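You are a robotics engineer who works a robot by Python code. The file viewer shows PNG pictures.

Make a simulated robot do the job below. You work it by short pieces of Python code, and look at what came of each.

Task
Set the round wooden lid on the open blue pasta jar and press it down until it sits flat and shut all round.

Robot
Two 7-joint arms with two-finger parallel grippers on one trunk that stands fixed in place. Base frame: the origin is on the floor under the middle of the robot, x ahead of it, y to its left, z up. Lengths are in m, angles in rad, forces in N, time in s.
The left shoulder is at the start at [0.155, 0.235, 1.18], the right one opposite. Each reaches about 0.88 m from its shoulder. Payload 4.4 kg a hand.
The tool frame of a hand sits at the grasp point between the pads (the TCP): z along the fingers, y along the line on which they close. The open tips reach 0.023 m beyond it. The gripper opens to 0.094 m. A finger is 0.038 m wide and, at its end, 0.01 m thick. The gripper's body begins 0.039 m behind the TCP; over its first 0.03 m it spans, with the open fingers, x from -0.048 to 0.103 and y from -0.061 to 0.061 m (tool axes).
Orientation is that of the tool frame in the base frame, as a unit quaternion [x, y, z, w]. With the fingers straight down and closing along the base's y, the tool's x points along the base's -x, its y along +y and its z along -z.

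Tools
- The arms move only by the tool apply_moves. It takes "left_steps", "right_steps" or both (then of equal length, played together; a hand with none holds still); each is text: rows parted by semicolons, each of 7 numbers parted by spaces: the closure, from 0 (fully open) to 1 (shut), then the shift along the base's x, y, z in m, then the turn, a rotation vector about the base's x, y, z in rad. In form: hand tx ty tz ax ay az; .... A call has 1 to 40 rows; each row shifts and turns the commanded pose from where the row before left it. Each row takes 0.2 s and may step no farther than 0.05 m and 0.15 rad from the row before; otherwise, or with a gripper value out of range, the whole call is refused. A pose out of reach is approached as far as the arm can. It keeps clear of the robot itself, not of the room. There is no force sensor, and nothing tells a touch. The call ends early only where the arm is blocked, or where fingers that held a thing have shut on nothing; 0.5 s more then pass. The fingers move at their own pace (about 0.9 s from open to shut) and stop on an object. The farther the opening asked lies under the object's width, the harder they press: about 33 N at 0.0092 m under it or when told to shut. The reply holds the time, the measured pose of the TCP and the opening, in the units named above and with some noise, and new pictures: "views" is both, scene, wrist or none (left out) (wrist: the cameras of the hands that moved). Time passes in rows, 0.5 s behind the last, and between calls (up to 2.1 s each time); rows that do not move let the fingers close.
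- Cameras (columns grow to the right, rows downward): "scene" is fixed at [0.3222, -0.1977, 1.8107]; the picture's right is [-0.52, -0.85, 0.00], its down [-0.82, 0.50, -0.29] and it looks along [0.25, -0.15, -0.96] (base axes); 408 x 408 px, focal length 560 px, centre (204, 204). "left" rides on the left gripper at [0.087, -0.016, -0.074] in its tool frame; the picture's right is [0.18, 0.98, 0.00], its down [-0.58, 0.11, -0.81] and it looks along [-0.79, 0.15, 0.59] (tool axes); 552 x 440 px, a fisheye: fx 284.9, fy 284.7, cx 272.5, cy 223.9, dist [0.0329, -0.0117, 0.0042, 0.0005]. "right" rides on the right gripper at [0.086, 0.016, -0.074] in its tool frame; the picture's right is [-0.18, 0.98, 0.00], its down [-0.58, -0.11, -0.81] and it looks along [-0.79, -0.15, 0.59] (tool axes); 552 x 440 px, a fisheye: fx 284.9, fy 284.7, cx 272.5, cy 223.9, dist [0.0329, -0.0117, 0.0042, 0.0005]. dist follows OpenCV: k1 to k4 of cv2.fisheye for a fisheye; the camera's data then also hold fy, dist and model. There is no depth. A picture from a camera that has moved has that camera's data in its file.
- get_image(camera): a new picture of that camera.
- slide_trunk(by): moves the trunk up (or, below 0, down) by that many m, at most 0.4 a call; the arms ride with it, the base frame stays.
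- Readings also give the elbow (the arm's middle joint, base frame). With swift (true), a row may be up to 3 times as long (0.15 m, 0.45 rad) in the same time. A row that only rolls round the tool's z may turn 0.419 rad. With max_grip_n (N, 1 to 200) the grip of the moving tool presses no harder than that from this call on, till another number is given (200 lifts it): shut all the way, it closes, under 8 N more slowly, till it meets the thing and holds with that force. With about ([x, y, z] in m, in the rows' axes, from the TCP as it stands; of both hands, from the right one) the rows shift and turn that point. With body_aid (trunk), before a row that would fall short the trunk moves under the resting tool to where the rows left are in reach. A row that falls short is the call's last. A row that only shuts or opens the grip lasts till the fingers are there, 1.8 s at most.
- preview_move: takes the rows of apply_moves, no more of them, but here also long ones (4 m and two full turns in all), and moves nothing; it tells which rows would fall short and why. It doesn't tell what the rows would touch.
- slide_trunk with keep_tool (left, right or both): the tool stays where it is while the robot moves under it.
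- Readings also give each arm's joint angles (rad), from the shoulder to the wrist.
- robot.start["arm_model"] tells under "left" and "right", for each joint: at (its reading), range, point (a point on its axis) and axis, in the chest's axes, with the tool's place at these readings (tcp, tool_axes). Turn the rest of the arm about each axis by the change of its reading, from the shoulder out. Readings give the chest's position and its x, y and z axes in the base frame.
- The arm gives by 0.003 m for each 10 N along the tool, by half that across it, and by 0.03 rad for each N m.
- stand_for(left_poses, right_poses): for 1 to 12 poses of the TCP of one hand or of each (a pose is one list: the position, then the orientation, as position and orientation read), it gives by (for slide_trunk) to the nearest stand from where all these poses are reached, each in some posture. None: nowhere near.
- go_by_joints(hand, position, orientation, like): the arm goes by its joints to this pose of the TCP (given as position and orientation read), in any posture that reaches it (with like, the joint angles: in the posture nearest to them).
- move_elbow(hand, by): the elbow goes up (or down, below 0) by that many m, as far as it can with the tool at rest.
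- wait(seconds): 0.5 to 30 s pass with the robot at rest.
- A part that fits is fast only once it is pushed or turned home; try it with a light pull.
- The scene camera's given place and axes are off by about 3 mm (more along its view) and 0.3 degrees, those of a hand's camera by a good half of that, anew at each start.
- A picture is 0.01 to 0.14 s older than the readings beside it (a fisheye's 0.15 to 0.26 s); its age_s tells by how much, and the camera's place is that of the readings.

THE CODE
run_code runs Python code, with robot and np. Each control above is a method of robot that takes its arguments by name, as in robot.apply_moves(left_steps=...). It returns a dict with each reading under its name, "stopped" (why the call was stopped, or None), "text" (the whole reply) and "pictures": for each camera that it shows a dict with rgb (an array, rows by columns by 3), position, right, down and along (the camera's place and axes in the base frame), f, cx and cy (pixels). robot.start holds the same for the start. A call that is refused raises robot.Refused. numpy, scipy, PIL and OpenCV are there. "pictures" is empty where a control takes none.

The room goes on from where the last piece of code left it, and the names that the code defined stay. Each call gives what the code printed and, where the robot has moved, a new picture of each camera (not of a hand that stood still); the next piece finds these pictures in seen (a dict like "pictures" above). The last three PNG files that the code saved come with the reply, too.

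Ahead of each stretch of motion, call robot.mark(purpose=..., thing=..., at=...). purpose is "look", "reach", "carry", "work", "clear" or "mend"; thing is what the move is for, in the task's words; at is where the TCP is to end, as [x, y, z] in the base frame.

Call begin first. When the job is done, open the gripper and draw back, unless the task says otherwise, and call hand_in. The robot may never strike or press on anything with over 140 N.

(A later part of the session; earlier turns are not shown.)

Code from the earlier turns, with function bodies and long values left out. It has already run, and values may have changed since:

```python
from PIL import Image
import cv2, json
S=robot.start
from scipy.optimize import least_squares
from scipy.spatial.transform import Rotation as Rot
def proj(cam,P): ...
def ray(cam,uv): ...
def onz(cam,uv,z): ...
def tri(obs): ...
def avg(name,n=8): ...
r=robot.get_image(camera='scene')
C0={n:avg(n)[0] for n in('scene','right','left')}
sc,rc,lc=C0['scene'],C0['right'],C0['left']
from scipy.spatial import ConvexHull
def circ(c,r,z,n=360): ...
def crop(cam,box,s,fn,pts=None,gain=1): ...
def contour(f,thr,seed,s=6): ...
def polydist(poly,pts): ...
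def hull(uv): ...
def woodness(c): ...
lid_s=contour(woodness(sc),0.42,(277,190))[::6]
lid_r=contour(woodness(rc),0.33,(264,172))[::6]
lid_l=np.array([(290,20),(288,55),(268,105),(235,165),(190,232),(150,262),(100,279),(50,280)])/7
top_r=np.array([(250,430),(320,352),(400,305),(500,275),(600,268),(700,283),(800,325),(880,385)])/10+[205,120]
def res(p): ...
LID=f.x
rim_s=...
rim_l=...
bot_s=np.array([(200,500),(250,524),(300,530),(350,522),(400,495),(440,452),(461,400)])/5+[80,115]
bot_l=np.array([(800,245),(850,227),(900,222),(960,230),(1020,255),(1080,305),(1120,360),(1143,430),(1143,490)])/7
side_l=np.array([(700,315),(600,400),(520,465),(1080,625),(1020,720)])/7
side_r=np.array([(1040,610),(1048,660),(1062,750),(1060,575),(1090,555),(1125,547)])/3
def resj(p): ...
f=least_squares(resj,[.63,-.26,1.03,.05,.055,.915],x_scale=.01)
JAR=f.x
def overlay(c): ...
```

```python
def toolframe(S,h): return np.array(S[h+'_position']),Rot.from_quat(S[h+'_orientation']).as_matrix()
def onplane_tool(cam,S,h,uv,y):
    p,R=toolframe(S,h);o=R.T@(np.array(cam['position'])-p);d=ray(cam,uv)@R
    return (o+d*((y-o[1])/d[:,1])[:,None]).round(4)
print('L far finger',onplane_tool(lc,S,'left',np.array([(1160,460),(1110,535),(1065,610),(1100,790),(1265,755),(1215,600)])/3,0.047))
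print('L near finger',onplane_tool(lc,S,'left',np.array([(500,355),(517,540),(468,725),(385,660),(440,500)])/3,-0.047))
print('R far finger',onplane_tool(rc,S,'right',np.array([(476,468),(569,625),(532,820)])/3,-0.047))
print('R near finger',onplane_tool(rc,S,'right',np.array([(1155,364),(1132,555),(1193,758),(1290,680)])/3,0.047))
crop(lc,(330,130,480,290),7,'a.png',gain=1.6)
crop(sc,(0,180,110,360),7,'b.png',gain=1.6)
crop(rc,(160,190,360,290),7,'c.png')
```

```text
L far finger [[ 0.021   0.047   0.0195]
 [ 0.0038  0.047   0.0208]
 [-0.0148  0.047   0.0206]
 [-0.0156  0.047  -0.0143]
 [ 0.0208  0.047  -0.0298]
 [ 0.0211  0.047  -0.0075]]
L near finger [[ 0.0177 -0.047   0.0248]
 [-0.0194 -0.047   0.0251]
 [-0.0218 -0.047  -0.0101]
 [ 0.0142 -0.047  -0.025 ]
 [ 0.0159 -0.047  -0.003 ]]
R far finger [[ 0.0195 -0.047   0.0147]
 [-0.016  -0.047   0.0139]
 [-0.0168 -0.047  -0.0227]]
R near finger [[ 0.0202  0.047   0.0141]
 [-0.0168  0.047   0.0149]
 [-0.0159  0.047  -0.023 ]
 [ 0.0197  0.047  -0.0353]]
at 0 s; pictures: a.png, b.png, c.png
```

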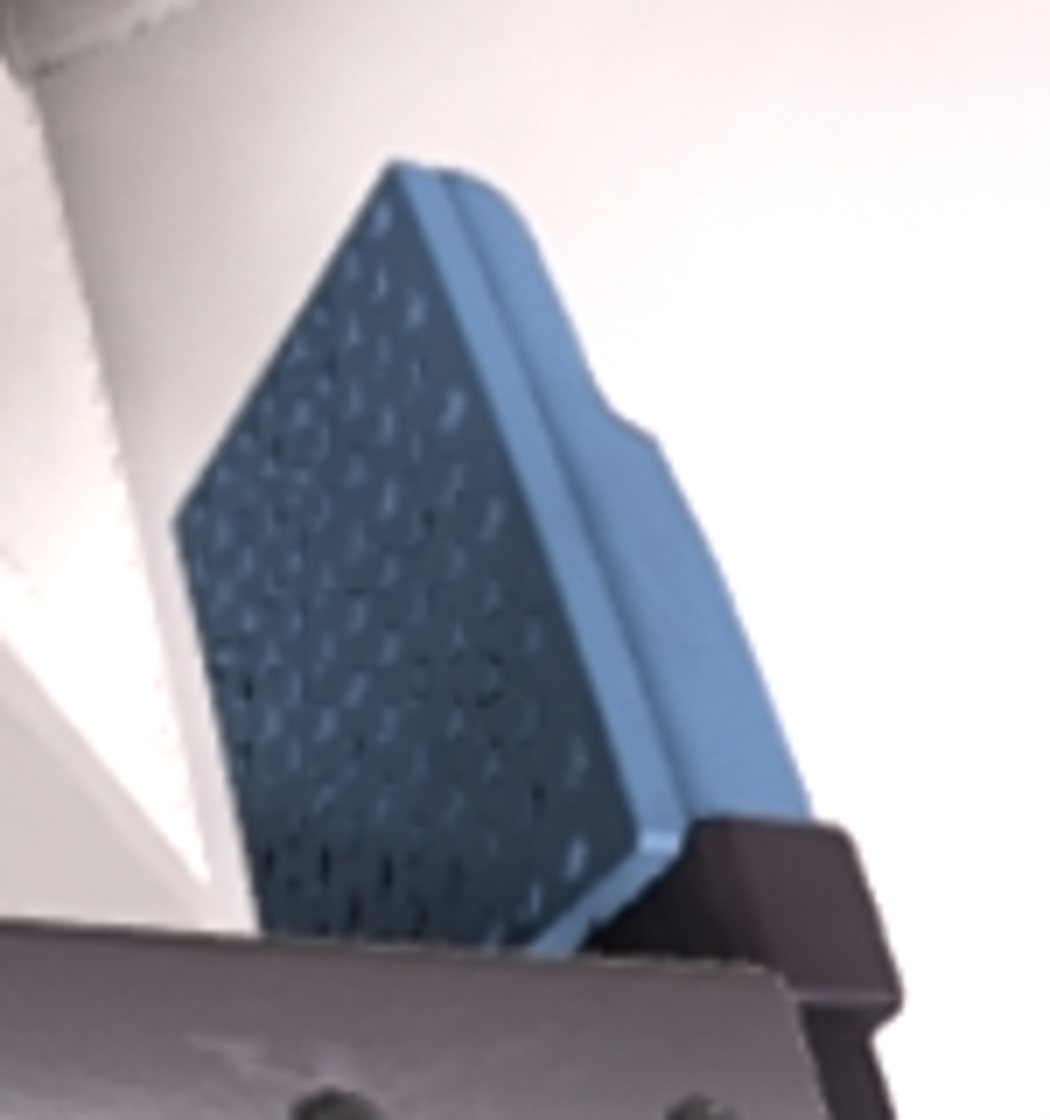

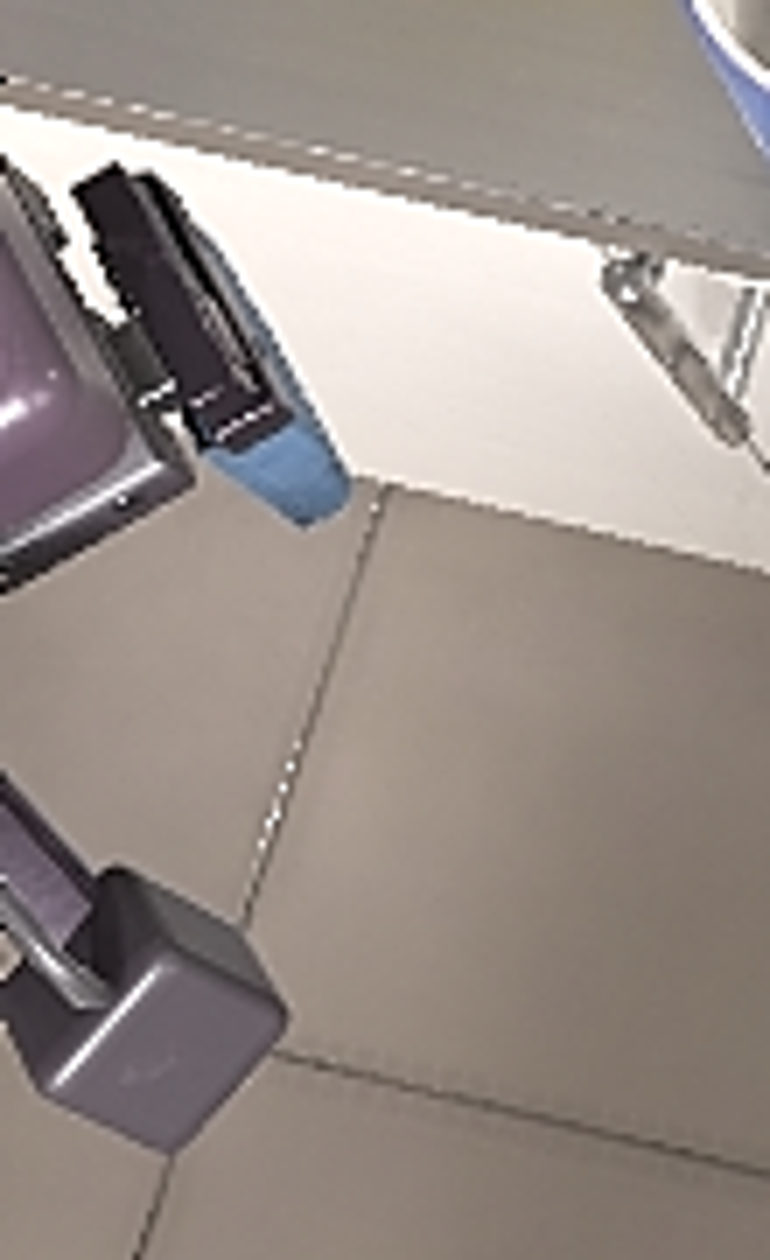

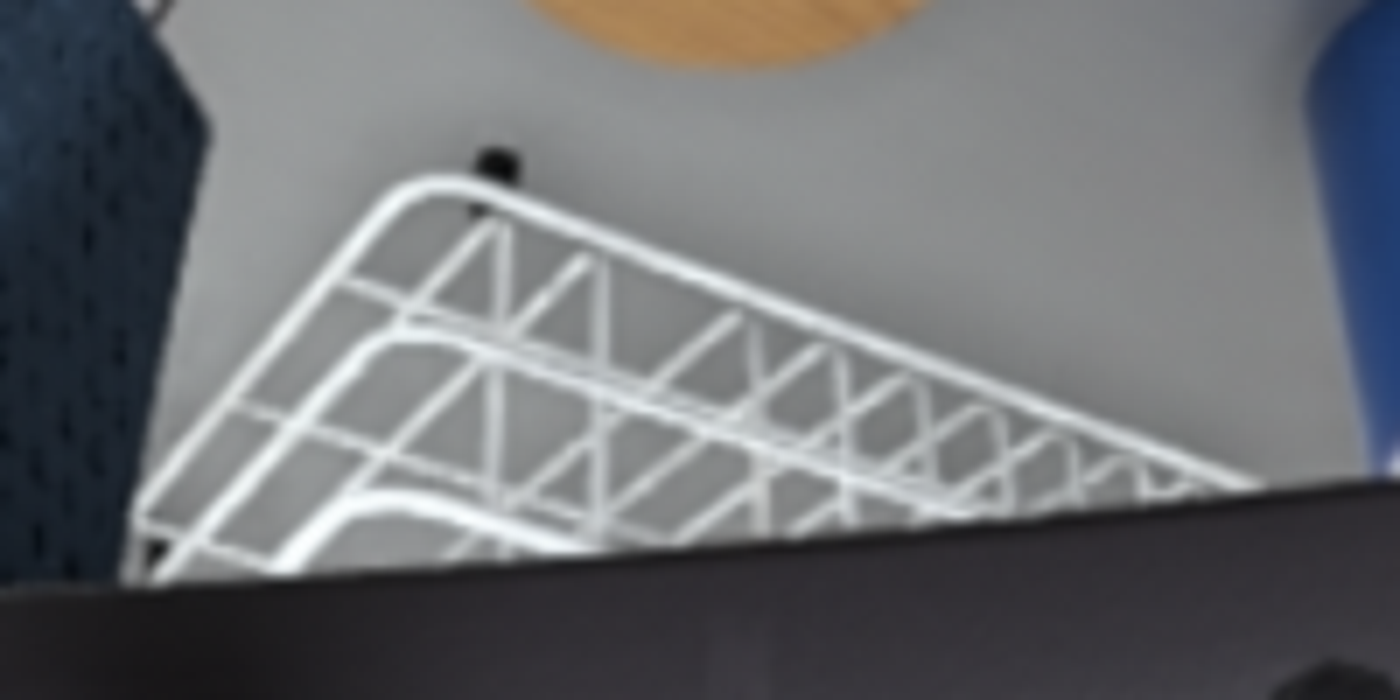

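```python
def tiles(items,fn,half=10,s=12,cols=6,gain=1.0):
    T=[]
    for cam,(u,v) in items:
        im=np.array(cam['rgb'],np.float32)
        g=(np.arange(2*half*s)+.5)/s-half
        X,Y=np.meshgrid(u+g-.5,v+g-.5)
        t=cv2.remap(im,X.astype(np.float32),Y.astype(np.float32),cv2.INTER_CUBIC)
        lo,hi=np.percentile(t,[0.5,99.5]);t=np.clip((t-lo)/(hi-lo)*255,0,255).astype(np.uint8).copy()
        c=half*s;cv2.drawMarker(t,(c,c),(255,0,0),cv2.MARKER_CROSS,14,1)
        cv2.putText(t,str(len(T)),(3,14),0,.5,(255,255,0),1);t[:,-1]=0;t[-1]=0
        T.append(t)
    while len(T)%cols:T.append(np.zeros_like(T[0]))
    Image.fromarray(np.vstack([np.hstack(T[i:i+cols]) for i in range(0,len(T),cols)])).save(fn)
# order: tip(+x,-y), tip(-x,-y), tip(+x,+y), tip(-x,+y), screws -y outer,-y inner,+y inner,+y outer
GL=np.array([(500,355),(517,540),(1160,460),(1065,610),(382,820),(609,847),(1137,882),(1295,882)])/3
GR=np.array([(476,468),(569,625),(1155,364),(1132,555),(336,914),(501,914),(1053,883),(1287,852)])/3
tiles([(lc,p) for p in GL]+[(rc,p) for p in GR],'a.png',half=14,s=10,cols=4)
for h in('left','right'):
    p,R=toolframe(S,h);c=C0[h];print(h,R.T@(c['position']-p),R.T@c['right'],R.T@c['down'],R.T@c['along'])
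    for _ in range(3): print(robot.get_image(camera=h)['pictures'][h]['position'])
print('rack top corner',tri([(sc,(935/3,279/3)),(rc,(160+385/7,190+500/7))]))
print('rack low corner',tri([(sc,(890/3,355/3)),(rc,(160+425/7,190+186/7))]))
print('rack foot',tri([(sc,(849/3,352/3)),(rc,(160+497/7,190+165/7))]))
print('spoon end',tri([(sc,(1076/3,755/3)),(rc,(585/3,265/3))]))
print('grain',tri([(sc,(80+1035/5,115+426/5)),(rc,(205+52.8,120+46.0))]))
```

```text
left [ 0.0854     -0.01535317 -0.07343085] [0.1846     0.98279883 0.0015656 ] [-0.581       0.11041298 -0.80638079] [-0.7928      0.1479175   0.59139702]
[ 0.456  -0.0818  1.3035]
[ 0.456  -0.0818  1.3035]
[ 0.456  -0.0818  1.3035]
right [ 0.08447003  0.01506897 -0.0766    ] [-1.84466033e-01  9.82833034e-01 -3.00000000e-04] [-0.58018284 -0.10916058 -0.8072    ] [-0.79340421 -0.1486871   0.5903    ]
[ 0.206  -0.3826  1.2633]
[ 0.206  -0.3826  1.2633]
[ 0.206  -0.3826  1.2633]
rack top corner (array([ 0.58343169, -0.54828384,  1.04530609]), [array([-0.7,  0.3]), array([-0.7,  0.1])])
rack low corner (array([ 0.59108516, -0.54843299,  0.9466845 ]), [array([ 1.1, -0.7]), array([ 1.1, -0.4])])
rack foot (array([ 0.61170853, -0.53737695,  0.92548782]), [array([ 0.8, -0.6]), array([ 0.8, -0.3])])
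spoon end (array([ 0.35134135, -0.50989629,  0.92339607]), [array([ 0.9, -0.6]), array([ 1.2, -0.5])])
grain (array([ 0.47919887, -0.45272658,  0.95104287]), [array([ 1.2, -1.1]), array([ 1.6, -0.7])])
at 0 s; pictures: a.png
```

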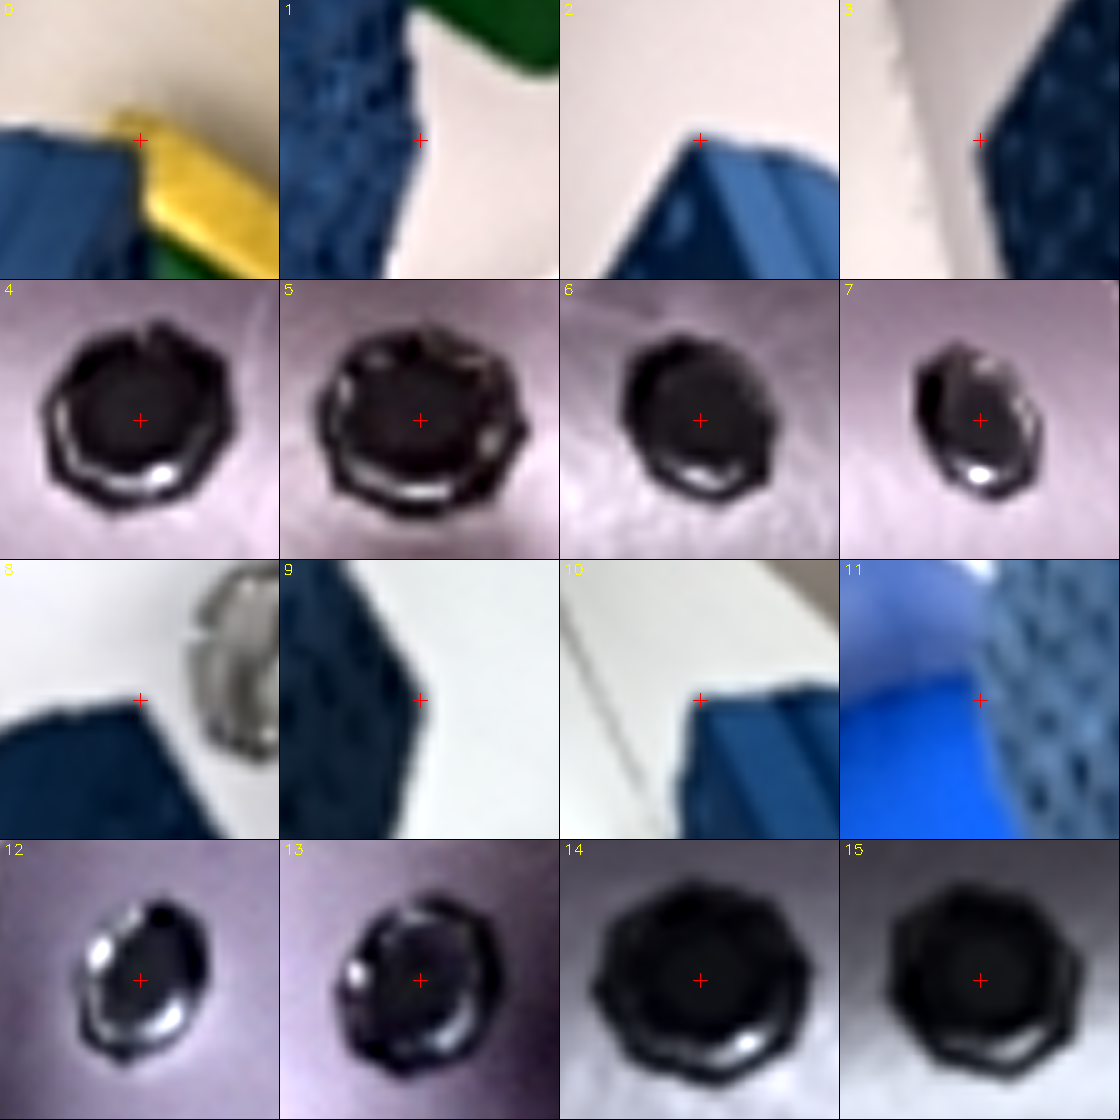

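```python
GL=GL+np.array([(0,0),(0,0),(-.7,-.4),(-.3,.3),(-.1,0),(0,.3),(-.1,0),(-.1,.2)])
GR=GR+np.array([(0,-.3),(.6,0),(-.7,-.2),(-.2,-1),(.2,0),(0,.5),(.2,.3),(.3,0)])
def adj(cam,d,R=np.eye(3)):
    c=dict(cam);Q=Rot.from_rotvec(R@d[3:6]).as_matrix()
    c['position']=np.array(cam['position'])+R@d[:3]
    for k in('right','down','along'):c[k]=Q@np.array(cam[k])
    return c
pL0,RL0=toolframe(S,'left');pR0,RR0=toolframe(S,'right')
edge_s=np.array([(0,470),(600,610),(1175,742)])/5+[80,115];edge_l=np.array([(770,0),(1000,228),(1260,470)])/7;edge_r=np.array([(755,270),(950,395),(1130,515)])/3
feat=[((935/3,279/3),(160+385/7,190+500/7),2.5),((849/3,352/3),(160+497/7,190+165/7),1),((1076/3,755/3),(585/3,265/3),1),((80+1035/5,115+426/5),(257.8,166.0),1),((947/3,790/3),(757/3,266/3),1.5)]
def ba(p,out=False):
    ds,dl,dr=p[:6],p[6:12],p[12:18];s=adj(sc,ds);l=adj(lc,dl,RL0);r_=adj(rc,dr,RR0)
    x,y,z,r,h=p[18:23];X,Y,Z,r2,R,z0=p[23:29];hw,tz,sx,sz,s1,s2=p[29:35];ea,eb=p[35:37]
    G=np.array([(hw,-.0471,tz),(-hw,-.0471,tz),(hw,.0471,tz),(-hw,.0471,tz),(sx,-s1,sz),(sx,-s2,sz),(sx,s2,sz),(sx,s1,sz)])
    w=np.array([1,.5,1,1,1,1,1,1])[:,None];w2=np.array([1,1,1,.3,1,1,1,1])[:,None]
    o={}
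    o['gl']=((proj(l,pL0+G@RL0.T)-GL)*w).ravel()/.7;o['gr']=((proj(r_,pR0+G@RR0.T)-GR)*w2).ravel()/.7
    o['gs']=(proj(s,pL0+G[:1]@RL0.T)-[305/7,180+527/7]).ravel()/.7
    P=np.r_[circ((x,y),r,z,90),circ((x,y),r,z-h,90)]
    o['lid']=np.r_[polydist(hull(proj(s,P)),lid_s[::8]),polydist(hull(proj(r_,P)),lid_r[::8]),polydist(proj(r_,circ((x,y),r,z,90)),top_r)]/.6
    o['lidl']=polydist(hull(proj(l,P)),lid_l)/1.5
    P=np.r_[circ((X,Y),R,Z,90),circ((X,Y),R,z0+.001,90)];Q=circ((X,Y),r2,Z,90)
    o['jar']=np.r_[polydist(proj(s,Q),rim_s)*2,polydist(proj(l,Q),rim_l)*2,polydist(hull(proj(s,P)),bot_s),polydist(hull(proj(l,P)),np.r_[bot_l,side_l]),polydist(hull(proj(r_,P)),side_r)]/.8
    n=np.array([np.cos(ea),np.sin(ea),0])
    o['edge']=(np.r_[onz(s,edge_s,z0),onz(l,edge_l,z0),onz(r_,edge_r,z0)]@n-eb)/.0015
    o['feat']=np.array([np.dot(np.cross(ray(s,a)[0],ray(r_,b)[0])/np.linalg.norm(np.cross(ray(s,a)[0],ray(r_,b)[0])),s['position']-r_['position'])/.0015/k for a,b,k in feat])
    o['prior']=np.r_[ds[:3]/[.003,.003,.005],ds[3:]/.004,dl[:3]/.003,dl[3:]/.003,dr[:3]/.003,dr[3:]/.003,(hw-.019)/.001,(tz-.023)/.001]
    return o if out else np.concatenate(list(o.values()))
p0=np.r_[np.zeros(18),LID,JAR,.019,.023,.03,-.05,.04,.02,-np.pi/4,.574]
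f=least_squares(ba,p0,x_scale=.003);np.set_printoptions(precision=4,suppress=True,linewidth=160)
B=f.x;sd=np.sqrt(np.diag(np.linalg.inv(f.jac.T@f.jac)))
for n,a,b in(('ds',0,6),('dl',6,12),('dr',12,18),('lid',18,23),('jar',23,29),('grip',29,35),('edge',35,37)):print(n,B[a:b],sd[a:b])
for k,v in ba(B,True).items():print(k,v.round(1))
```

```text
ds [ 0.0022 -0.0011  0.0004  0.0008 -0.0029 -0.0018] [0.0019 0.0018 0.002  0.0021 0.0024 0.0024]
dl [-0.0014 -0.0014  0.0003 -0.0032  0.0008 -0.0007] [0.0004 0.0003 0.0009 0.0016 0.002  0.0021]
dr [-0.0015 -0.0001  0.0067 -0.0009  0.0033 -0.0017] [0.0004 0.0003 0.0009 0.0017 0.0021 0.002 ]
lid [ 0.511  -0.4526  0.9333  0.0569  0.0146] [0.001  0.0009 0.0018 0.0002 0.0008]
jar [ 0.6348 -0.2624  1.0317  0.0521  0.0538  0.9078] [0.001  0.0006 0.0015 0.0002 0.0004 0.002 ]
grip [ 0.0182  0.0222  0.0261 -0.0479  0.0386  0.0212] [0.0002 0.0009 0.0007 0.001  0.0005 0.0003]
edge [-0.7873  0.5794] [0.0041 0.0012]
gl [ 0.   0.5 -0.1  1.  -0.2 -0.6  0.2  0.5 -0.3 -0.2  0.1  0.1  0.2 -0.2 -0.  -0. ]
gr [-0.1 -0.4  0.2 -0.9 -0.4  0.3 -0.   0.4  0.1  0.   0.1  0.3  0.1 -0.  -0.2  0.1]
gs [0.  0.2]
lid [ 0.3  0.2  0.1  0.1  0.1  0.4 -0.2 -0.3 -0.2 -0.4 -0.3 -0.2  0.   0.2  0.3  0.2  0.1  0.2  0.  -0.3  0.  -0.4 -0.1 -0.1 -0.4  0.6  0.1 -0.2 -0.5 -0.9  0.
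  0.  -0.   0.   0.1  0.3  0.2 -0.   0.3  0.2  0.1  0.1 -0.1  0.  -1.1 -0.2 -0.   0.2  0.7 -0.  -0.1  0.   0.3  0.5  0.4 -0.1 -0.1]
lidl [ 0.7  0.6 -0.4 -1.   0.2  0.6  0.2 -0. ]
jar [ 0.3  0.3 -1.6 -0.6  0.3  0.9  0.6 -0.1 -1.  -0.1 -0.1  0.3 -0.5 -0.3 -1.7 -1.7  0.3  2.6  2.6  0.  -1.2 -1.1 -0.3  0.9  1.9  1.   0.7  0.1 -0.4 -0.4 -0.7
 -0.6 -0.2 -0.1  0.   0.1  0.3  0.4  0.1  0.3  0.1 -0.4  0.6  0.3  0.4 -1.1 -1.2  0.1  0.2  1.5  0.1  0.4 -0.4]
edge [-0.3 -0.3  0.1 -0.3  0.8 -0.6 -1.   1.2  0.3]
feat [ 1.7  0.8 -0.2 -0.7  1.5]
prior [ 0.7 -0.4  0.1  0.2 -0.7 -0.4 -0.5 -0.5  0.1 -1.1  0.3 -0.2 -0.5 -0.   2.2 -0.3  1.1 -0.6 -0.8 -0.8]
at 0 s; pictures: none, as the robot has not moved
```

```python
from scipy.spatial.transform import Slerp
aL,aR=np.radians(28),np.radians(16)
RLg=np.array([(-1,0,0),(0,np.cos(aL),-np.sin(aL)),(0,-np.sin(aL),-np.cos(aL))]).T
RRg=np.array([(0,np.cos(aR),np.sin(aR)),(1,0,0),(0,np.sin(aR),-np.cos(aR))]).T
print(np.linalg.det(RLg),np.linalg.det(RRg))
CMD={'left':[pL0.copy(),RL0.copy(),0.0],'right':[pR0.copy(),RR0.copy(),0.0]}
def bez(P,t):
    P=[np.array(p,float)[None] for p in P];t=np.array(t)[:,None]
    while len(P)>1:P=[a*(1-t)+b*t for a,b in zip(P[:-1],P[1:])]
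    return P[0]
def ease(n): t=np.arange(1,n+1)/n;return t*t*(3-2*t)
def rows_from(h,P,Rs,G):
    p,R,_=CMD[h];out=[]
    for q,Q,g in zip(P,Rs,G):
        out.append(' '.join(f'{v:.5f}' for v in np.r_[g,q-p,Rot.from_matrix(Q@R.T).as_rotvec()]));p,R=q,Q
    return '; '.join(out),[np.array(p),R,G[-1]]
def plan(h,ctrl,R=None,g=None,n=12):
    p0,R0,g0=CMD[h];R=R0 if R is None else R;g=g0 if g is None else g;t=ease(n)
    return rows_from(h,bez([p0]+list(ctrl),t),Slerp([0,1],Rot.from_matrix([R0,R]))(t).as_matrix(),[g]*n)
def run(left=None,right=None,preview=False,**kw):
    a={}
    if left:a['left_steps']=left[0]
    if right:a['right_steps']=right[0]
    if preview:
        r=robot.preview_move(**a);print(r['text']);return r
    r=robot.apply_moves(**a,**kw)
    if left:CMD['left']=left[1]
    if right:CMD['right']=right[1]
    print(r['text'],'\nstopped',r['stopped'])
    for h in('left','right'):
        p,R=toolframe(r,h);print(h,'meas-cmd',p-CMD[h][0],Rot.from_matrix(R@CMD[h][1].T).as_rotvec())
    return r
lx,ly=B[18:20]
gR=1-0.052/0.0942
hL=np.array([lx,ly+0.075+0.018,0.995]);hR=np.array([lx,ly-0.0745-0.018,0.995])
PL=plan('left',[hL+[0,0.02,0.15],hL],RLg,1.0,18);PR=plan('right',[hR+[-0.02,0,0.15],hR],RRg,gR,18)
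run(PL,PR,preview=True)
run(plan('left',[hL+[0,0.02,0.15],[lx,ly+.071,.94]],RLg,1.0,20),plan('right',[hR+[-0.02,0,0.15],[lx,ly-.071,.941]],RRg,gR,20),preview=True)
jx,jy=B[23:25]
run(plan('left',[[jx,jy+.071,1.08]],RLg,1.0,20),plan('right',[[jx,jy-.071,1.08]],RRg,gR,20),preview=True)
qL=list(Rot.from_matrix(RLg).as_quat());qR=list(Rot.from_matrix(RRg).as_quat())
print(robot.stand_for(left_poses=[[lx,ly+.071,.94]+qL,[jx,jy+.071,1.06]+qL],right_poses=[[lx,ly-.071,.94]+qR,[jx,jy-.071,1.06]+qR])['text'])
s_=adj(sc,B[:6]);r_=adj(rc,B[12:18],RR0)
print('rack corner',tri([(s_,(935/3,279/3)),(r_,(160+385/7,190+500/7))]))
print('rack top rail',onz(s_,np.array([(946,250),(937,275),(920,286),(900,285),(600,222),(190,137)])/3,1.035))
for z in(1.25,1.28,1.31):print(z,onz(s_,np.array([(1048,795),(1140,732)])/3,z)-pR0)
```

```text
1.0000000000000002 1.0
every row is in reach
left hand would fall short: row 14, 15, 16, 17 (row 14: the arm would meet the robot's body; short by 0.01 m and 0.017 rad; no clear posture reaches the last pose from here; it does with the tool turned by [-0.262, 0.0, 0.0] rad about the base axes; with body_aid the robot looks for a place from which the rows are in reach)
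every row is in reach
by: None
rack corner (array([ 0.5917, -0.5528,  1.0335]), [array([-1.9,  0.9]), array([-1.9,  0.5])])
rack top rail [[ 0.6016 -0.5699  1.035 ]
 [ 0.5922 -0.5578  1.035 ]
 [ 0.5916 -0.5468  1.035 ]
 [ 0.5975 -0.5384  1.035 ]
 [ 0.7092 -0.4266  1.035 ]
 [ 0.866  -0.2688  1.035 ]]
1.25 [[ 0.0474  0.019   0.0633]
 [ 0.0486 -0.0205  0.0633]]
1.28 [[ 0.0467  0.0286  0.0933]
 [ 0.0478 -0.0088  0.0933]]
1.31 [[0.0459 0.0382 0.1233]
 [0.047  0.003  0.1233]]
at 0 s; pictures: scene
```

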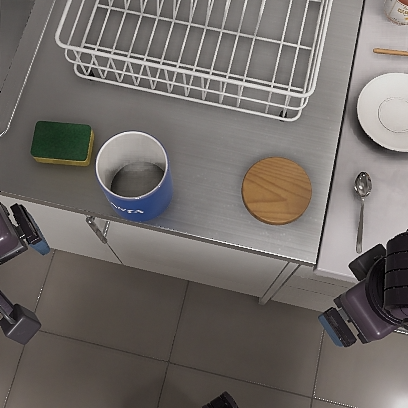

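```python
def RL_(a): a=np.radians(a);return np.array([(-1,0,0),(0,np.cos(a),-np.sin(a)),(0,-np.sin(a),-np.cos(a))]).T
def RR_(a): a=np.radians(a);return np.array([(0,np.cos(a),np.sin(a)),(1,0,0),(0,np.sin(a),-np.cos(a))]).T
for al,ar,d in[(28,16,.093),(28,16,.08),(28,22,.072),(35,16,.072),(35,20,.072),(40,16,.072),(40,20,.072),(40,20,.066),(45,20,.072),(45,20,.06)]:
    print('==',al,ar,d)
    run(plan('left',[hL+[0,0.08,0.15],[lx,ly+d,.94]],RL_(al),1.0,20),plan('right',[hR+[-0.02,-.05,0.15],[lx,ly-d,.941]],RR_(ar),gR,20),preview=True)
```

```text
== 28 16 0.093
every row is in reach
== 28 16 0.08
left hand would fall short: row 19 (row 19: the arm would meet the robot's body; short by 0.007 m and 0.0 rad; no clear posture reaches the last pose from here; it does with the tool turned by [-0.262, 0.0, 0.0] rad about the base axes; with body_aid the robot looks for a place from which the rows are in reach)
== 28 22 0.072
left hand would fall short: row 17, 18, 19 (row 17: the arm would meet the robot's body; short by 0.014 m and 0.017 rad; no clear posture reaches the last pose from here; it does with the tool turned by [-0.262, 0.0, 0.0] rad about the base axes; with body_aid the robot looks for a place from which the rows are in reach)
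== 35 16 0.072
every row is in reach
== 35 20 0.072
every row is in reach
== 40 16 0.072
every row is in reach
== 40 20 0.072
every row is in reach
== 40 20 0.066
every row is in reach
== 45 20 0.072
every row is in reach
== 45 20 0.06
every row is in reach
at 0 s; pictures: scene
```

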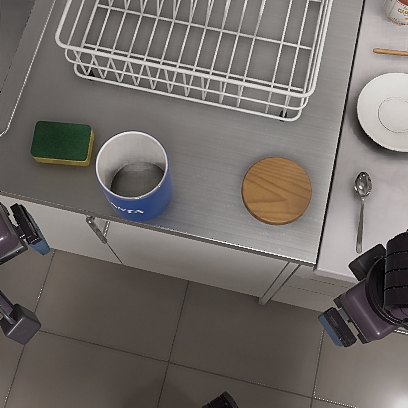

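```python
RLg,RRg=RL_(39),RR_(16)
hL=np.array([lx,ly+0.079+0.015,0.985]);hR=np.array([lx,ly-0.0745-0.015,0.987])
PL=plan('left',[hL+[-0.01,0.04,0.15],hL],RLg,1.0,18);PR=plan('right',[hR+[-0.03,0,0.15],hR],RRg,gR,18)
pv=run(PL,PR,preview=True)
if 'every row' in pv['text']:
    robot.mark(purpose='reach',thing='round wooden lid',at=[float(lx),float(ly-.0745),0.941])
    S1=run(PL,PR)
    C1={n:avg(n,6)[0] for n in('scene','right','left')}
```

```text
every row is in reach
time: 4.1
left_position: [0.5125, -0.3596, 0.9846]
left_orientation: [0.001, 0.943, -0.333, -0.001]
left_width: 0.0
left_joint angles: [1.803, 0.04, -1.278, 1.304, -1.768, 0.885, -1.51]
left_elbow: [0.4965, 0.0906, 1.1172]
right_position: [0.5115, -0.5429, 0.9869]
right_orientation: [0.7, 0.701, 0.098, -0.095]
right_width: 0.0514
right_joint angles: [-0.88, 1.902, 0.833, 1.686, -0.998, 1.157, -1.564]
right_elbow: [0.1882, -0.5976, 1.2662]
left joints allow a turn about the tool's z of: [1.396, -3.491]
right joints allow a turn about the tool's z of: [4.538, -1.396]
trunk travel left (down, up): [-0.17, 0.218]
chest position: [0.1075, -0.0001, 1.1631]
chest axes: [[0.9529, 0.0, -0.3034], [0.0, 1.0, 0.0], [0.3034, 0.0, 0.9529]] 
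stopped None
left meas-cmd [ 0.0015 -0.001  -0.0004] [ 0.0018  0.0012 -0.0026]
right meas-cmd [ 0.0005 -0.0008 -0.0001] [-0.0055 -0.0044  0.0008]
at 4 s; pictures: scene, right, left
```

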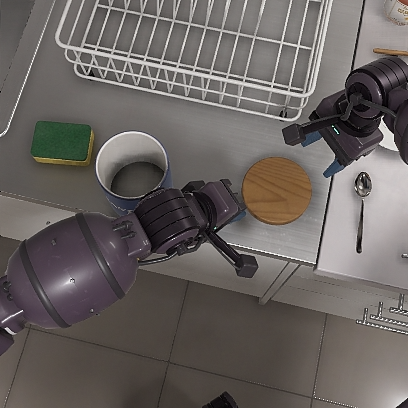

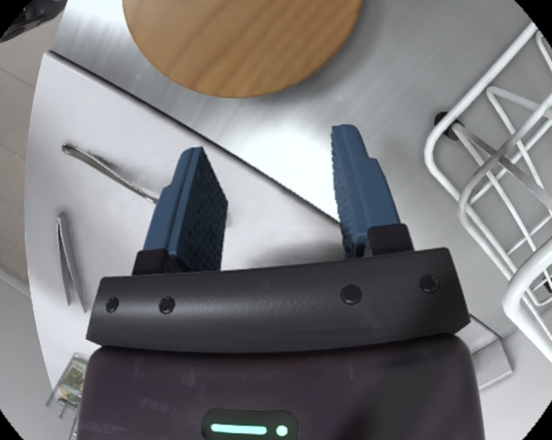

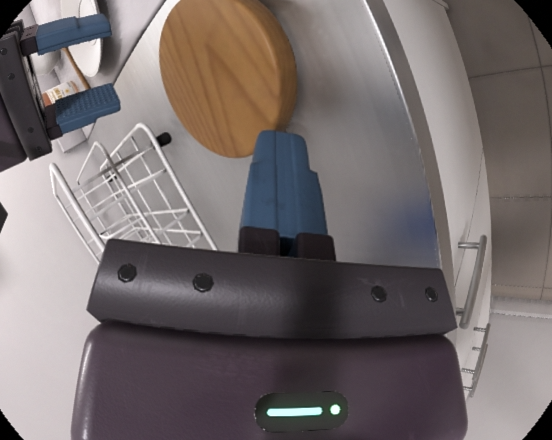

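```python
def cal(C,S_,P=None):
    P=B if P is None else P
    return {'scene':adj(C['scene'],P[:6]),'left':adj(C['left'],P[6:12],toolframe(S_,'left')[1]),'right':adj(C['right'],P[12:18],toolframe(S_,'right')[1])}
def tips(S_,h):
    p,R=toolframe(S_,h);w=S_[h+'_width']/2
    return p+np.array([(.0182,-w,.0222),(-.0182,-w,.0222),(.0182,w,.0222),(-.0182,w,.0222)])@R.T
K1=cal(C1,S1);LID=B[18:23];JAR=B[23:29]
def ov(c,S_):return overlay(c)+[((255,255,0),proj(c,np.r_[tips(S_,'left'),tips(S_,'right')]))]
crop(K1['left'],(0,0,340,200),4,'a.png',ov(K1['left'],S1))
crop(K1['right'],(100,0,480,220),4,'b.png',ov(K1['right'],S1))
crop(K1['scene'],(180,100,390,290),6,'c.png',ov(K1['scene'],S1),gain=1.3)
```

```text
at 4 s; pictures: a.png, b.png, c.png
```

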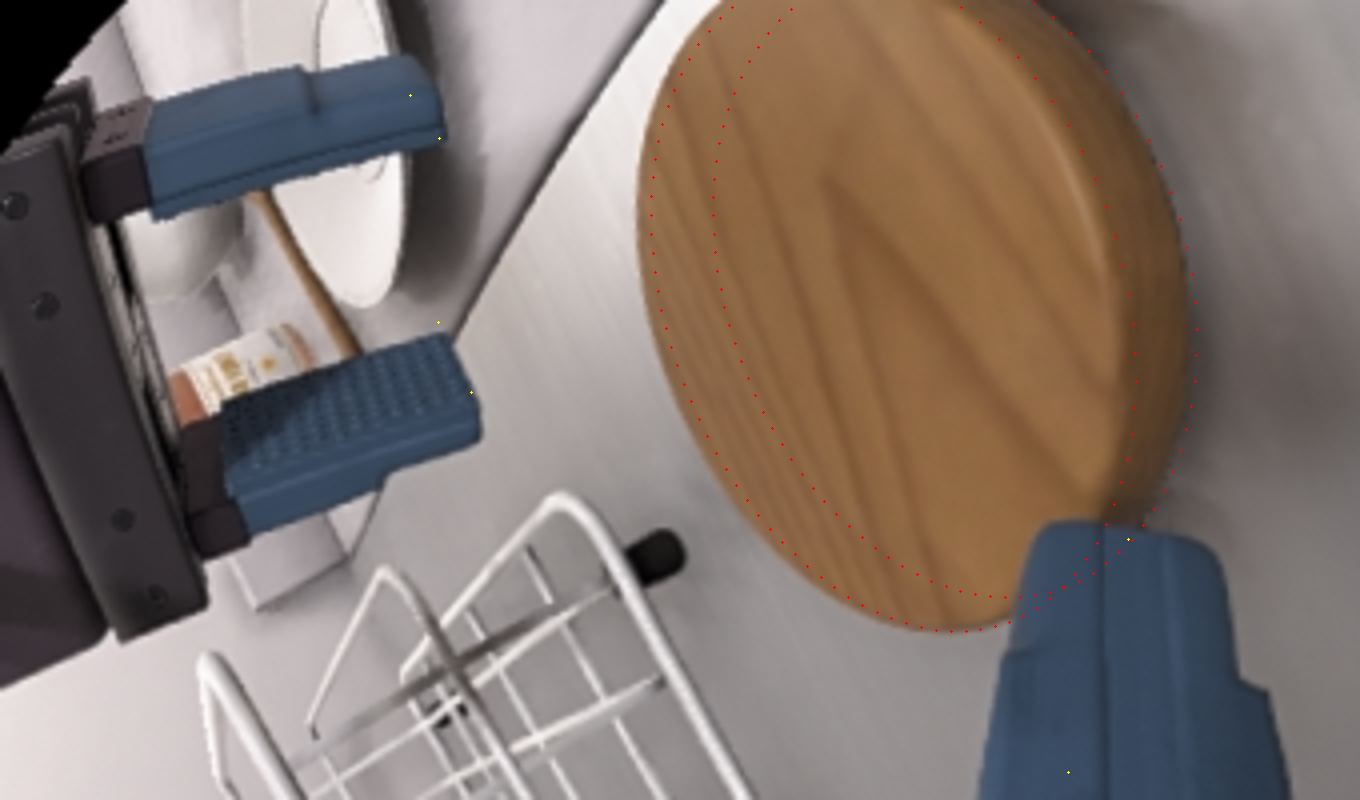

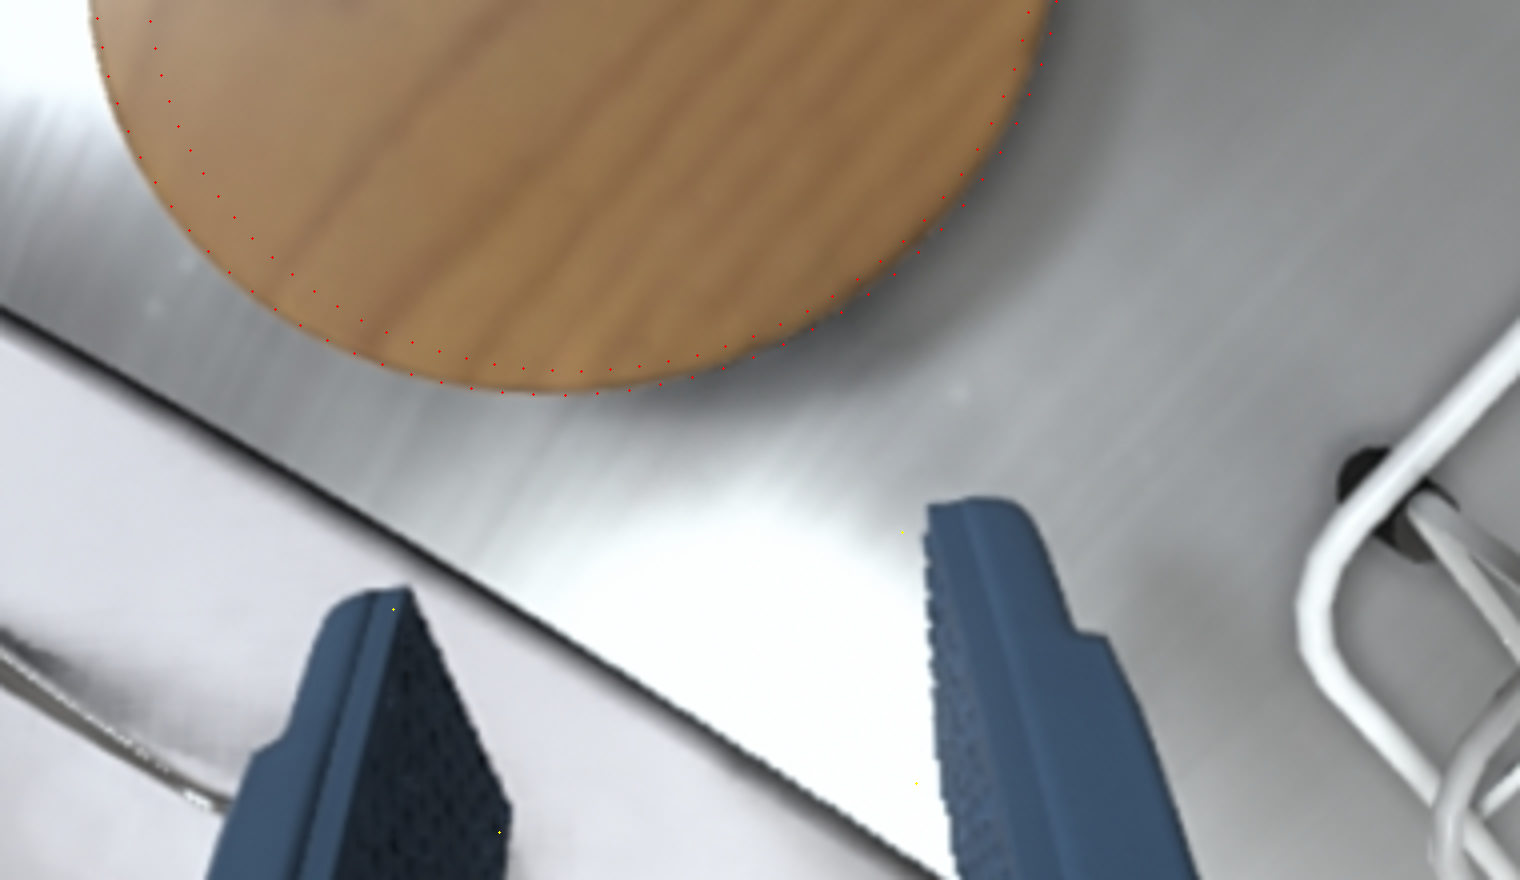

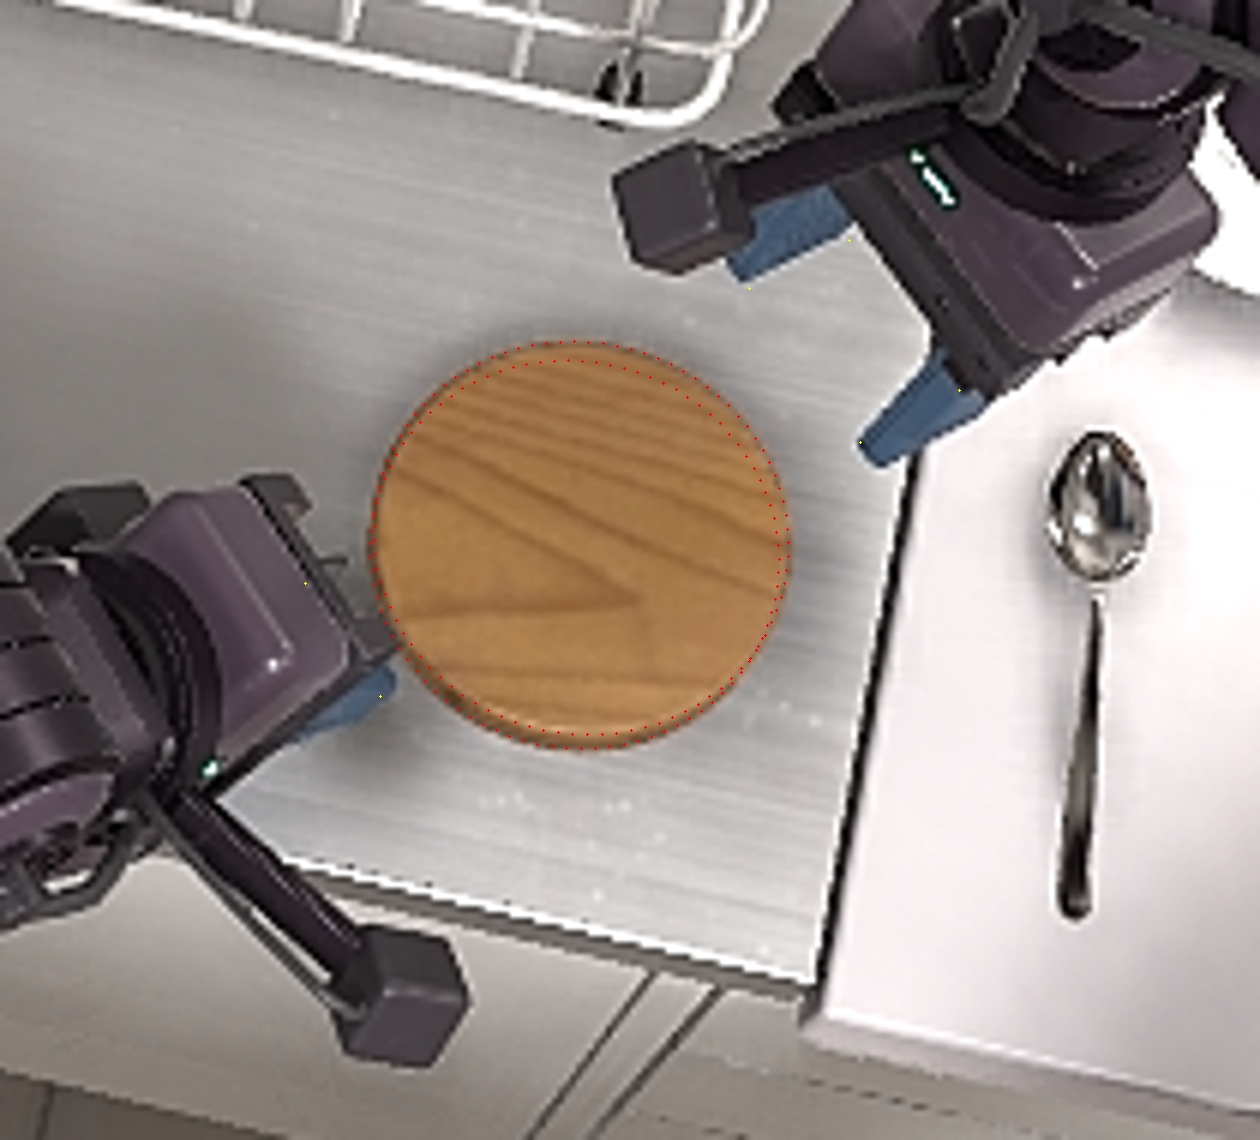

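```python
for h in('left','right'):
  for C,S_ in((C0,S),(C1,S1)):
    p,R=toolframe(S_,h);c=C[h];print(h,R.T@(c['position']-p),R.T@c['right'],R.T@c['down'],R.T@c['along'])
  print(S1['pictures'][h]['position'] if h in S1['pictures'] else None,seen[h]['position'],C1[h]['position'])
tiles([(C1['left'],p) for p in GL[4:]]+[(C1['right'],p) for p in GR[4:]],'a.png',half=14,s=10,cols=4)
```

```text
left [ 0.0854 -0.0154 -0.0734] [0.1846 0.9828 0.0016] [-0.581   0.1104 -0.8064] [-0.7928  0.1479  0.5914]
left [ 0.0878 -0.0155 -0.0749] [0.1835 0.983  0.0025] [-0.5805  0.1103 -0.8068] [-0.7934  0.1465  0.5908]
None [ 0.4249 -0.3244  1.0527] [ 0.4249 -0.3244  1.0527]
right [ 0.0845  0.0151 -0.0766] [-0.1845  0.9828 -0.0003] [-0.5802 -0.1092 -0.8072] [-0.7934 -0.1487  0.5903]
right [ 0.0855  0.0175 -0.0744] [-0.182   0.9833  0.0025] [-0.5821 -0.1057 -0.8061] [-0.7924 -0.1482  0.5917]
None [ 0.5285 -0.4807  1.0817] [ 0.5285 -0.4807  1.0817]
at 4 s; pictures: a.png
```

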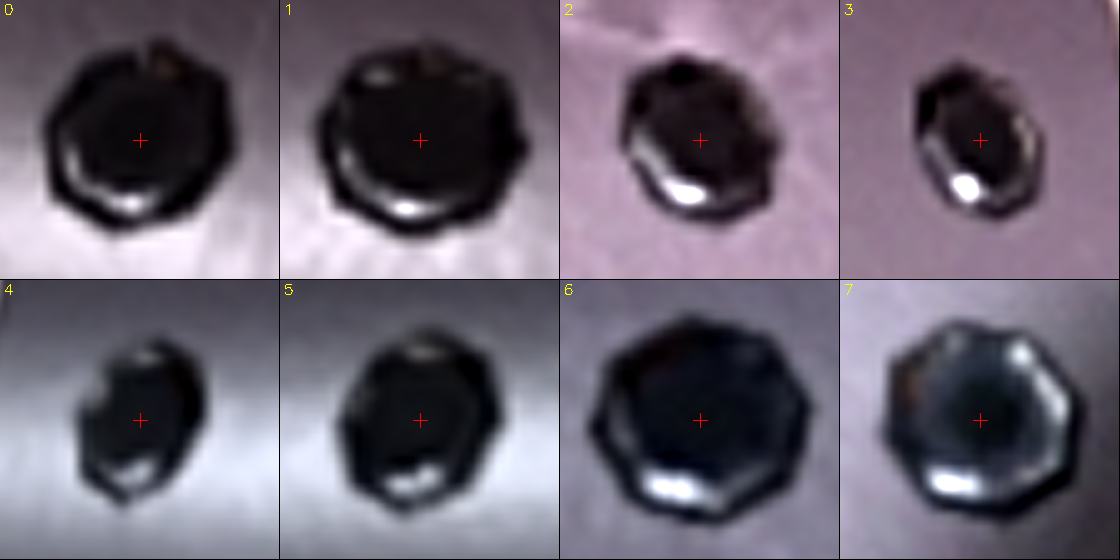

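```python
MN={'left':np.array([.087,-.016,-.074]),'right':np.array([.086,.016,-.074])}
def camR(c):
    U,_,V=np.linalg.svd(np.array([c['right'],c['down'],c['along']]).T);return U@V
MR={h:Rot.from_matrix([toolframe(S,h)[1].T@camR(C0[h]),toolframe(S1,h)[1].T@camR(C1[h])]).mean().as_matrix() for h in MN}
def tool_from_cam(c,h):
    R=camR(c)@MR[h].T;return np.array(c['position'])-R@MN[h],R
def shot(C,P,e=None):
    K={'scene':adj(C['scene'],P[:6])};T={}
    for i,h in enumerate(('left','right')):
        c=C[h] if e is None else adj(C[h],e[6*i:6*i+6])
        T[h]=tool_from_cam(c,h);K[h]=adj(c,P[6+6*i:12+6*i],T[h][1])
    return K,T
def W(T,P):return T[0]+np.atleast_2d(P)@T[1].T
cl=contour(woodness(C1['left']),0.33,(220,70));cl=cl[(cl[:,1]>3)&~((cl[:,0]>248)&(cl[:,1]>120))][::70]
cr=contour(woodness(C1['right']),0.3,(240,40));cr=cr[(cr[:,1]>3)][::70]
tl1=np.array([(1000,45),(1050,115),(1090,200),(1115,300),(1120,400),(1112,480)])/4
def ba2(p,out=False):
    x,y,z,r,h=p[18:23];X,Y,Z,r2,R,z0=p[23:29];hw,tz,sx,sz,s1,s2=p[29:35];ea,eb=p[35:37]
    K,T=shot(C0,p,p[37:49]);K1,T1=shot(C1,p,p[49:61]);s,l,r_=K['scene'],K['left'],K['right']
    tp=lambda w:np.array([(hw,-w/2,tz),(-hw,-w/2,tz),(hw,w/2,tz),(-hw,w/2,tz)])
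    G=np.r_[tp(.0942),[(sx,-s1,sz),(sx,-s2,sz),(sx,s2,sz),(sx,s1,sz)]]
    w=np.array([1,.5,1,1,1,1,1,1])[:,None];w2=np.array([1,1,1,.3,1,1,1,1])[:,None]
    o={}
    o['gl']=((proj(l,W(T['left'],G))-GL)*w).ravel()/.7;o['gr']=((proj(r_,W(T['right'],G))-GR)*w2).ravel()/.7
    o['gs']=(proj(s,W(T['left'],G[:1]))-[305/7,180+527/7]).ravel()/.7
    tr=W(T1['right'],tp(.0514))
    o['g1r']=(proj(K1['right'],tr[:3])-(np.array([(410,585),(512,805),(926,505)])/4+[100,0])).ravel()/.7
    o['g1l']=(proj(K1['left'],W(T1['left'],tp(0)[:1]))-np.array([(1102,524)])/4).ravel()/1
    o['g1x']=(proj(K1['left'],tr[[0,2,3]])-np.array([(444,141),(478,398),(447,333)])/4).ravel()/.7
    o['g1s']=(proj(s,tr[[0,2]])-(np.array([(855,446),(742,284)])/6+[180,100])).ravel()/.6
    def lidP(n=90):return np.r_[circ((x,y),r-.001,z,n),circ((x,y),r,z-.001,n),circ((x,y),r,z-h+.001,n),circ((x,y),r-.001,z-h,n)]
    P=lidP();top=circ((x,y),r-.0005,z-.0005,90)
    o['lid']=np.r_[polydist(hull(proj(s,P)),lid_s[::8]),polydist(hull(proj(r_,P)),lid_r[::8]),polydist(proj(r_,top),top_r)]/.6
    o['lid1']=np.r_[polydist(hull(proj(K1['left'],P)),cl),polydist(hull(proj(K1['right'],P)),cr),polydist(proj(K1['left'],top),tl1)/2]/.7
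    o['lidl']=polydist(hull(proj(l,P)),lid_l)/1.5
    P=np.r_[circ((X,Y),R,Z,90),circ((X,Y),R,z0+.001,90)];Q=circ((X,Y),r2,Z,90)
    o['jar']=np.r_[polydist(proj(s,Q),rim_s)*2,polydist(proj(l,Q),rim_l)*1.5,polydist(hull(proj(s,P)),bot_s),polydist(hull(proj(l,P)),np.r_[bot_l,side_l]),polydist(hull(proj(r_,P)),side_r)]/.8
    n=np.array([np.cos(ea),np.sin(ea),0])
    o['edge']=(np.r_[onz(s,edge_s,z0),onz(l,edge_l,z0),onz(r_,edge_r,z0)]@n-eb)/.0015
    o['grain']=np.concatenate([proj(c,[p[61],p[62],z])[0]-np.array(u) for c,u in((s,(287,200.2)),(r_,(257.8,166)),(K1['left'],(824/4,175/4)))])/2
    o['prior']=np.r_[p[:3]/[.003,.003,.005],p[3:6]/.004,p[6:18]/.003,(hw-.019)/.001,(tz-.023)/.0007]
    o['noise']=p[37:61]/np.tile([.001]*3+[.0015]*3,4)
    return o if out else np.concatenate(list(o.values()))
f=least_squares(ba2,np.r_[B,np.zeros(24),.48,-.455],x_scale=.003)
B2=f.x;sd=np.sqrt(np.diag(np.linalg.inv(f.jac.T@f.jac)))
for n,a,b in(('ds',0,6),('dl',6,12),('dr',12,18),('lid',18,23),('jar',23,29),('grip',29,35),('edge',35,37)):print(n,B2[a:b],sd[a:b])
for k,v in ba2(B2,True).items():print(k,v.round(1))
K1,T1=shot(C1,B2,B2[49:61])
for h in T1:print(h,T1[h][0],'cmd',CMD[h][0],'read',S1[h+'_position'])
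```

```text
ds [ 0.0041 -0.0012 -0.0011  0.0003 -0.001  -0.0021] [0.0019 0.0019 0.0023 0.0022 0.0023 0.0025]
dl [-0.0032 -0.0003  0.0012 -0.0018  0.0034 -0.0002] [0.0003 0.0003 0.0007 0.0015 0.002  0.0019]
dr [-0.0034 -0.0014  0.0043 -0.0045  0.0069 -0.0016] [0.0003 0.0003 0.0007 0.0016 0.002  0.002 ]
lid [ 0.5101 -0.4523  0.9362  0.0566  0.0166] [0.0007 0.0007 0.0009 0.0002 0.0004]
jar [ 0.6342 -0.2628  1.032   0.0519  0.0537  0.9092] [0.001  0.0007 0.0013 0.0002 0.0004 0.0017]
grip [ 0.018   0.0231  0.0268 -0.0478  0.0379  0.0208] [0.0002 0.0006 0.0006 0.0007 0.0004 0.0002]
edge [-0.7864  0.5794] [0.0043 0.0011]
gl [-0.4  0.3 -0.3  0.4 -1.3 -0.9 -0.1 -0.4 -0.5 -0.4 -0.3  0.  -0.4  0.  -0.4  0.3]
gr [ 0.6 -0.4 -0.  -1.3 -0.8  0.5 -0.1  0.2 -0.5  0.3 -0.4  0.5 -0.4 -0.3 -0.6 -0.3]
gs [-0.3 -0.5]
g1r [ 2.1 -0.5  1.7  1.1 -1.4  0.2]
g1l [6.5 1.2]
g1x [-0.4  1.4 -1.   0.8 -1.4 -1. ]
g1s [-1.2 -1.6 -0.5  0.9]
lid [ 0.5  0.5  0.4  0.5  0.5  0.7  0.1 -0.  -0.1 -0.3 -0.2 -0.2 -0.   0.1  0.2  0.1 -0.   0.1 -0.  -0.3  0.1 -0.3 -0.   0.1 -0.2  0.3 -0.1 -0.5 -0.7 -1.   0.
  0.1  0.1  0.1  0.2  0.4  0.2  0.   0.4  0.5  0.4  0.5  0.2  0.3 -1.  -0.3 -0.2 -0.   0.4  0.6  0.5  0.6  0.8  1.   0.9  0.4  0.5]
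lid1 [-0.9 -0.4 -0.2  0.2  0.4  0.5  0.2  0.4  0.4  0.5  0.9  0.8  0.6  0.7  0.2 -0.4 -0.4 -0.6  0.3  0.  -0.2  0.1  0.2 -0.  -0.7  0.   1.4 -8.2  0.3  0.8  0.9
  1.2  1.   1.1  1.1  0.8  0.4  0.2  0.2  0.1 -0.2 -0.1 -0.4 -0.3 -0.3 -0.5 -0.3 -0.8 -0.6 -0.4 -0.2 -0.3 -0.4  0.2  0.5  0.1 -0.  -0.1 -0.1  0.7]
lidl [ 0.9  0.9 -0.1 -0.8  0.4  0.8  0.3  0. ]
jar [ 0.4  0.3 -1.6 -0.6  0.3  0.9  0.5 -0.2 -1.   0.   0.   0.5 -0.6 -0.5 -1.4 -1.3  0.2  2.   1.9  0.1 -0.8 -0.6  0.1  0.8  1.4  0.6  0.6  0.1 -0.3 -0.3 -0.6
 -0.4 -0.1 -0.   0.2  0.3  0.4  0.5  0.3  0.4  0.1 -0.5  0.6  0.1  0.2 -1.3 -1.3 -0.1 -0.   1.5 -0.1  0.1 -0.6]
edge [-0.2 -0.3 -0.  -0.4  0.7 -0.6 -0.8  1.3  0.4]
grain [ 0.  -0.4 -0.1 -0.3  0.1 -0. ]
prior [ 1.4 -0.4 -0.2  0.1 -0.2 -0.5 -1.1 -0.1  0.4 -0.6  1.1 -0.1 -1.1 -0.5  1.4 -1.5  2.3 -0.5 -1.   0.1]
noise [-0.7 -1.3  0.4 -0.3  0.  -0.5  0.1  0.1 -0.2 -0.2  0.4  0.5 -0.1 -0.5  0.  -0.2  0.6 -0.1  0.3  1.8 -0.2  1.2 -0.  -0.3]
left [ 0.5116 -0.3592  0.985 ] cmd [ 0.511  -0.3586  0.985 ] read [0.5125, -0.3596, 0.9846]
right [ 0.5133 -0.5414  0.9868] cmd [ 0.511  -0.5421  0.987 ] read [0.5115, -0.5429, 0.9869]
at 4 s; pictures: none, as the robot has not moved
```

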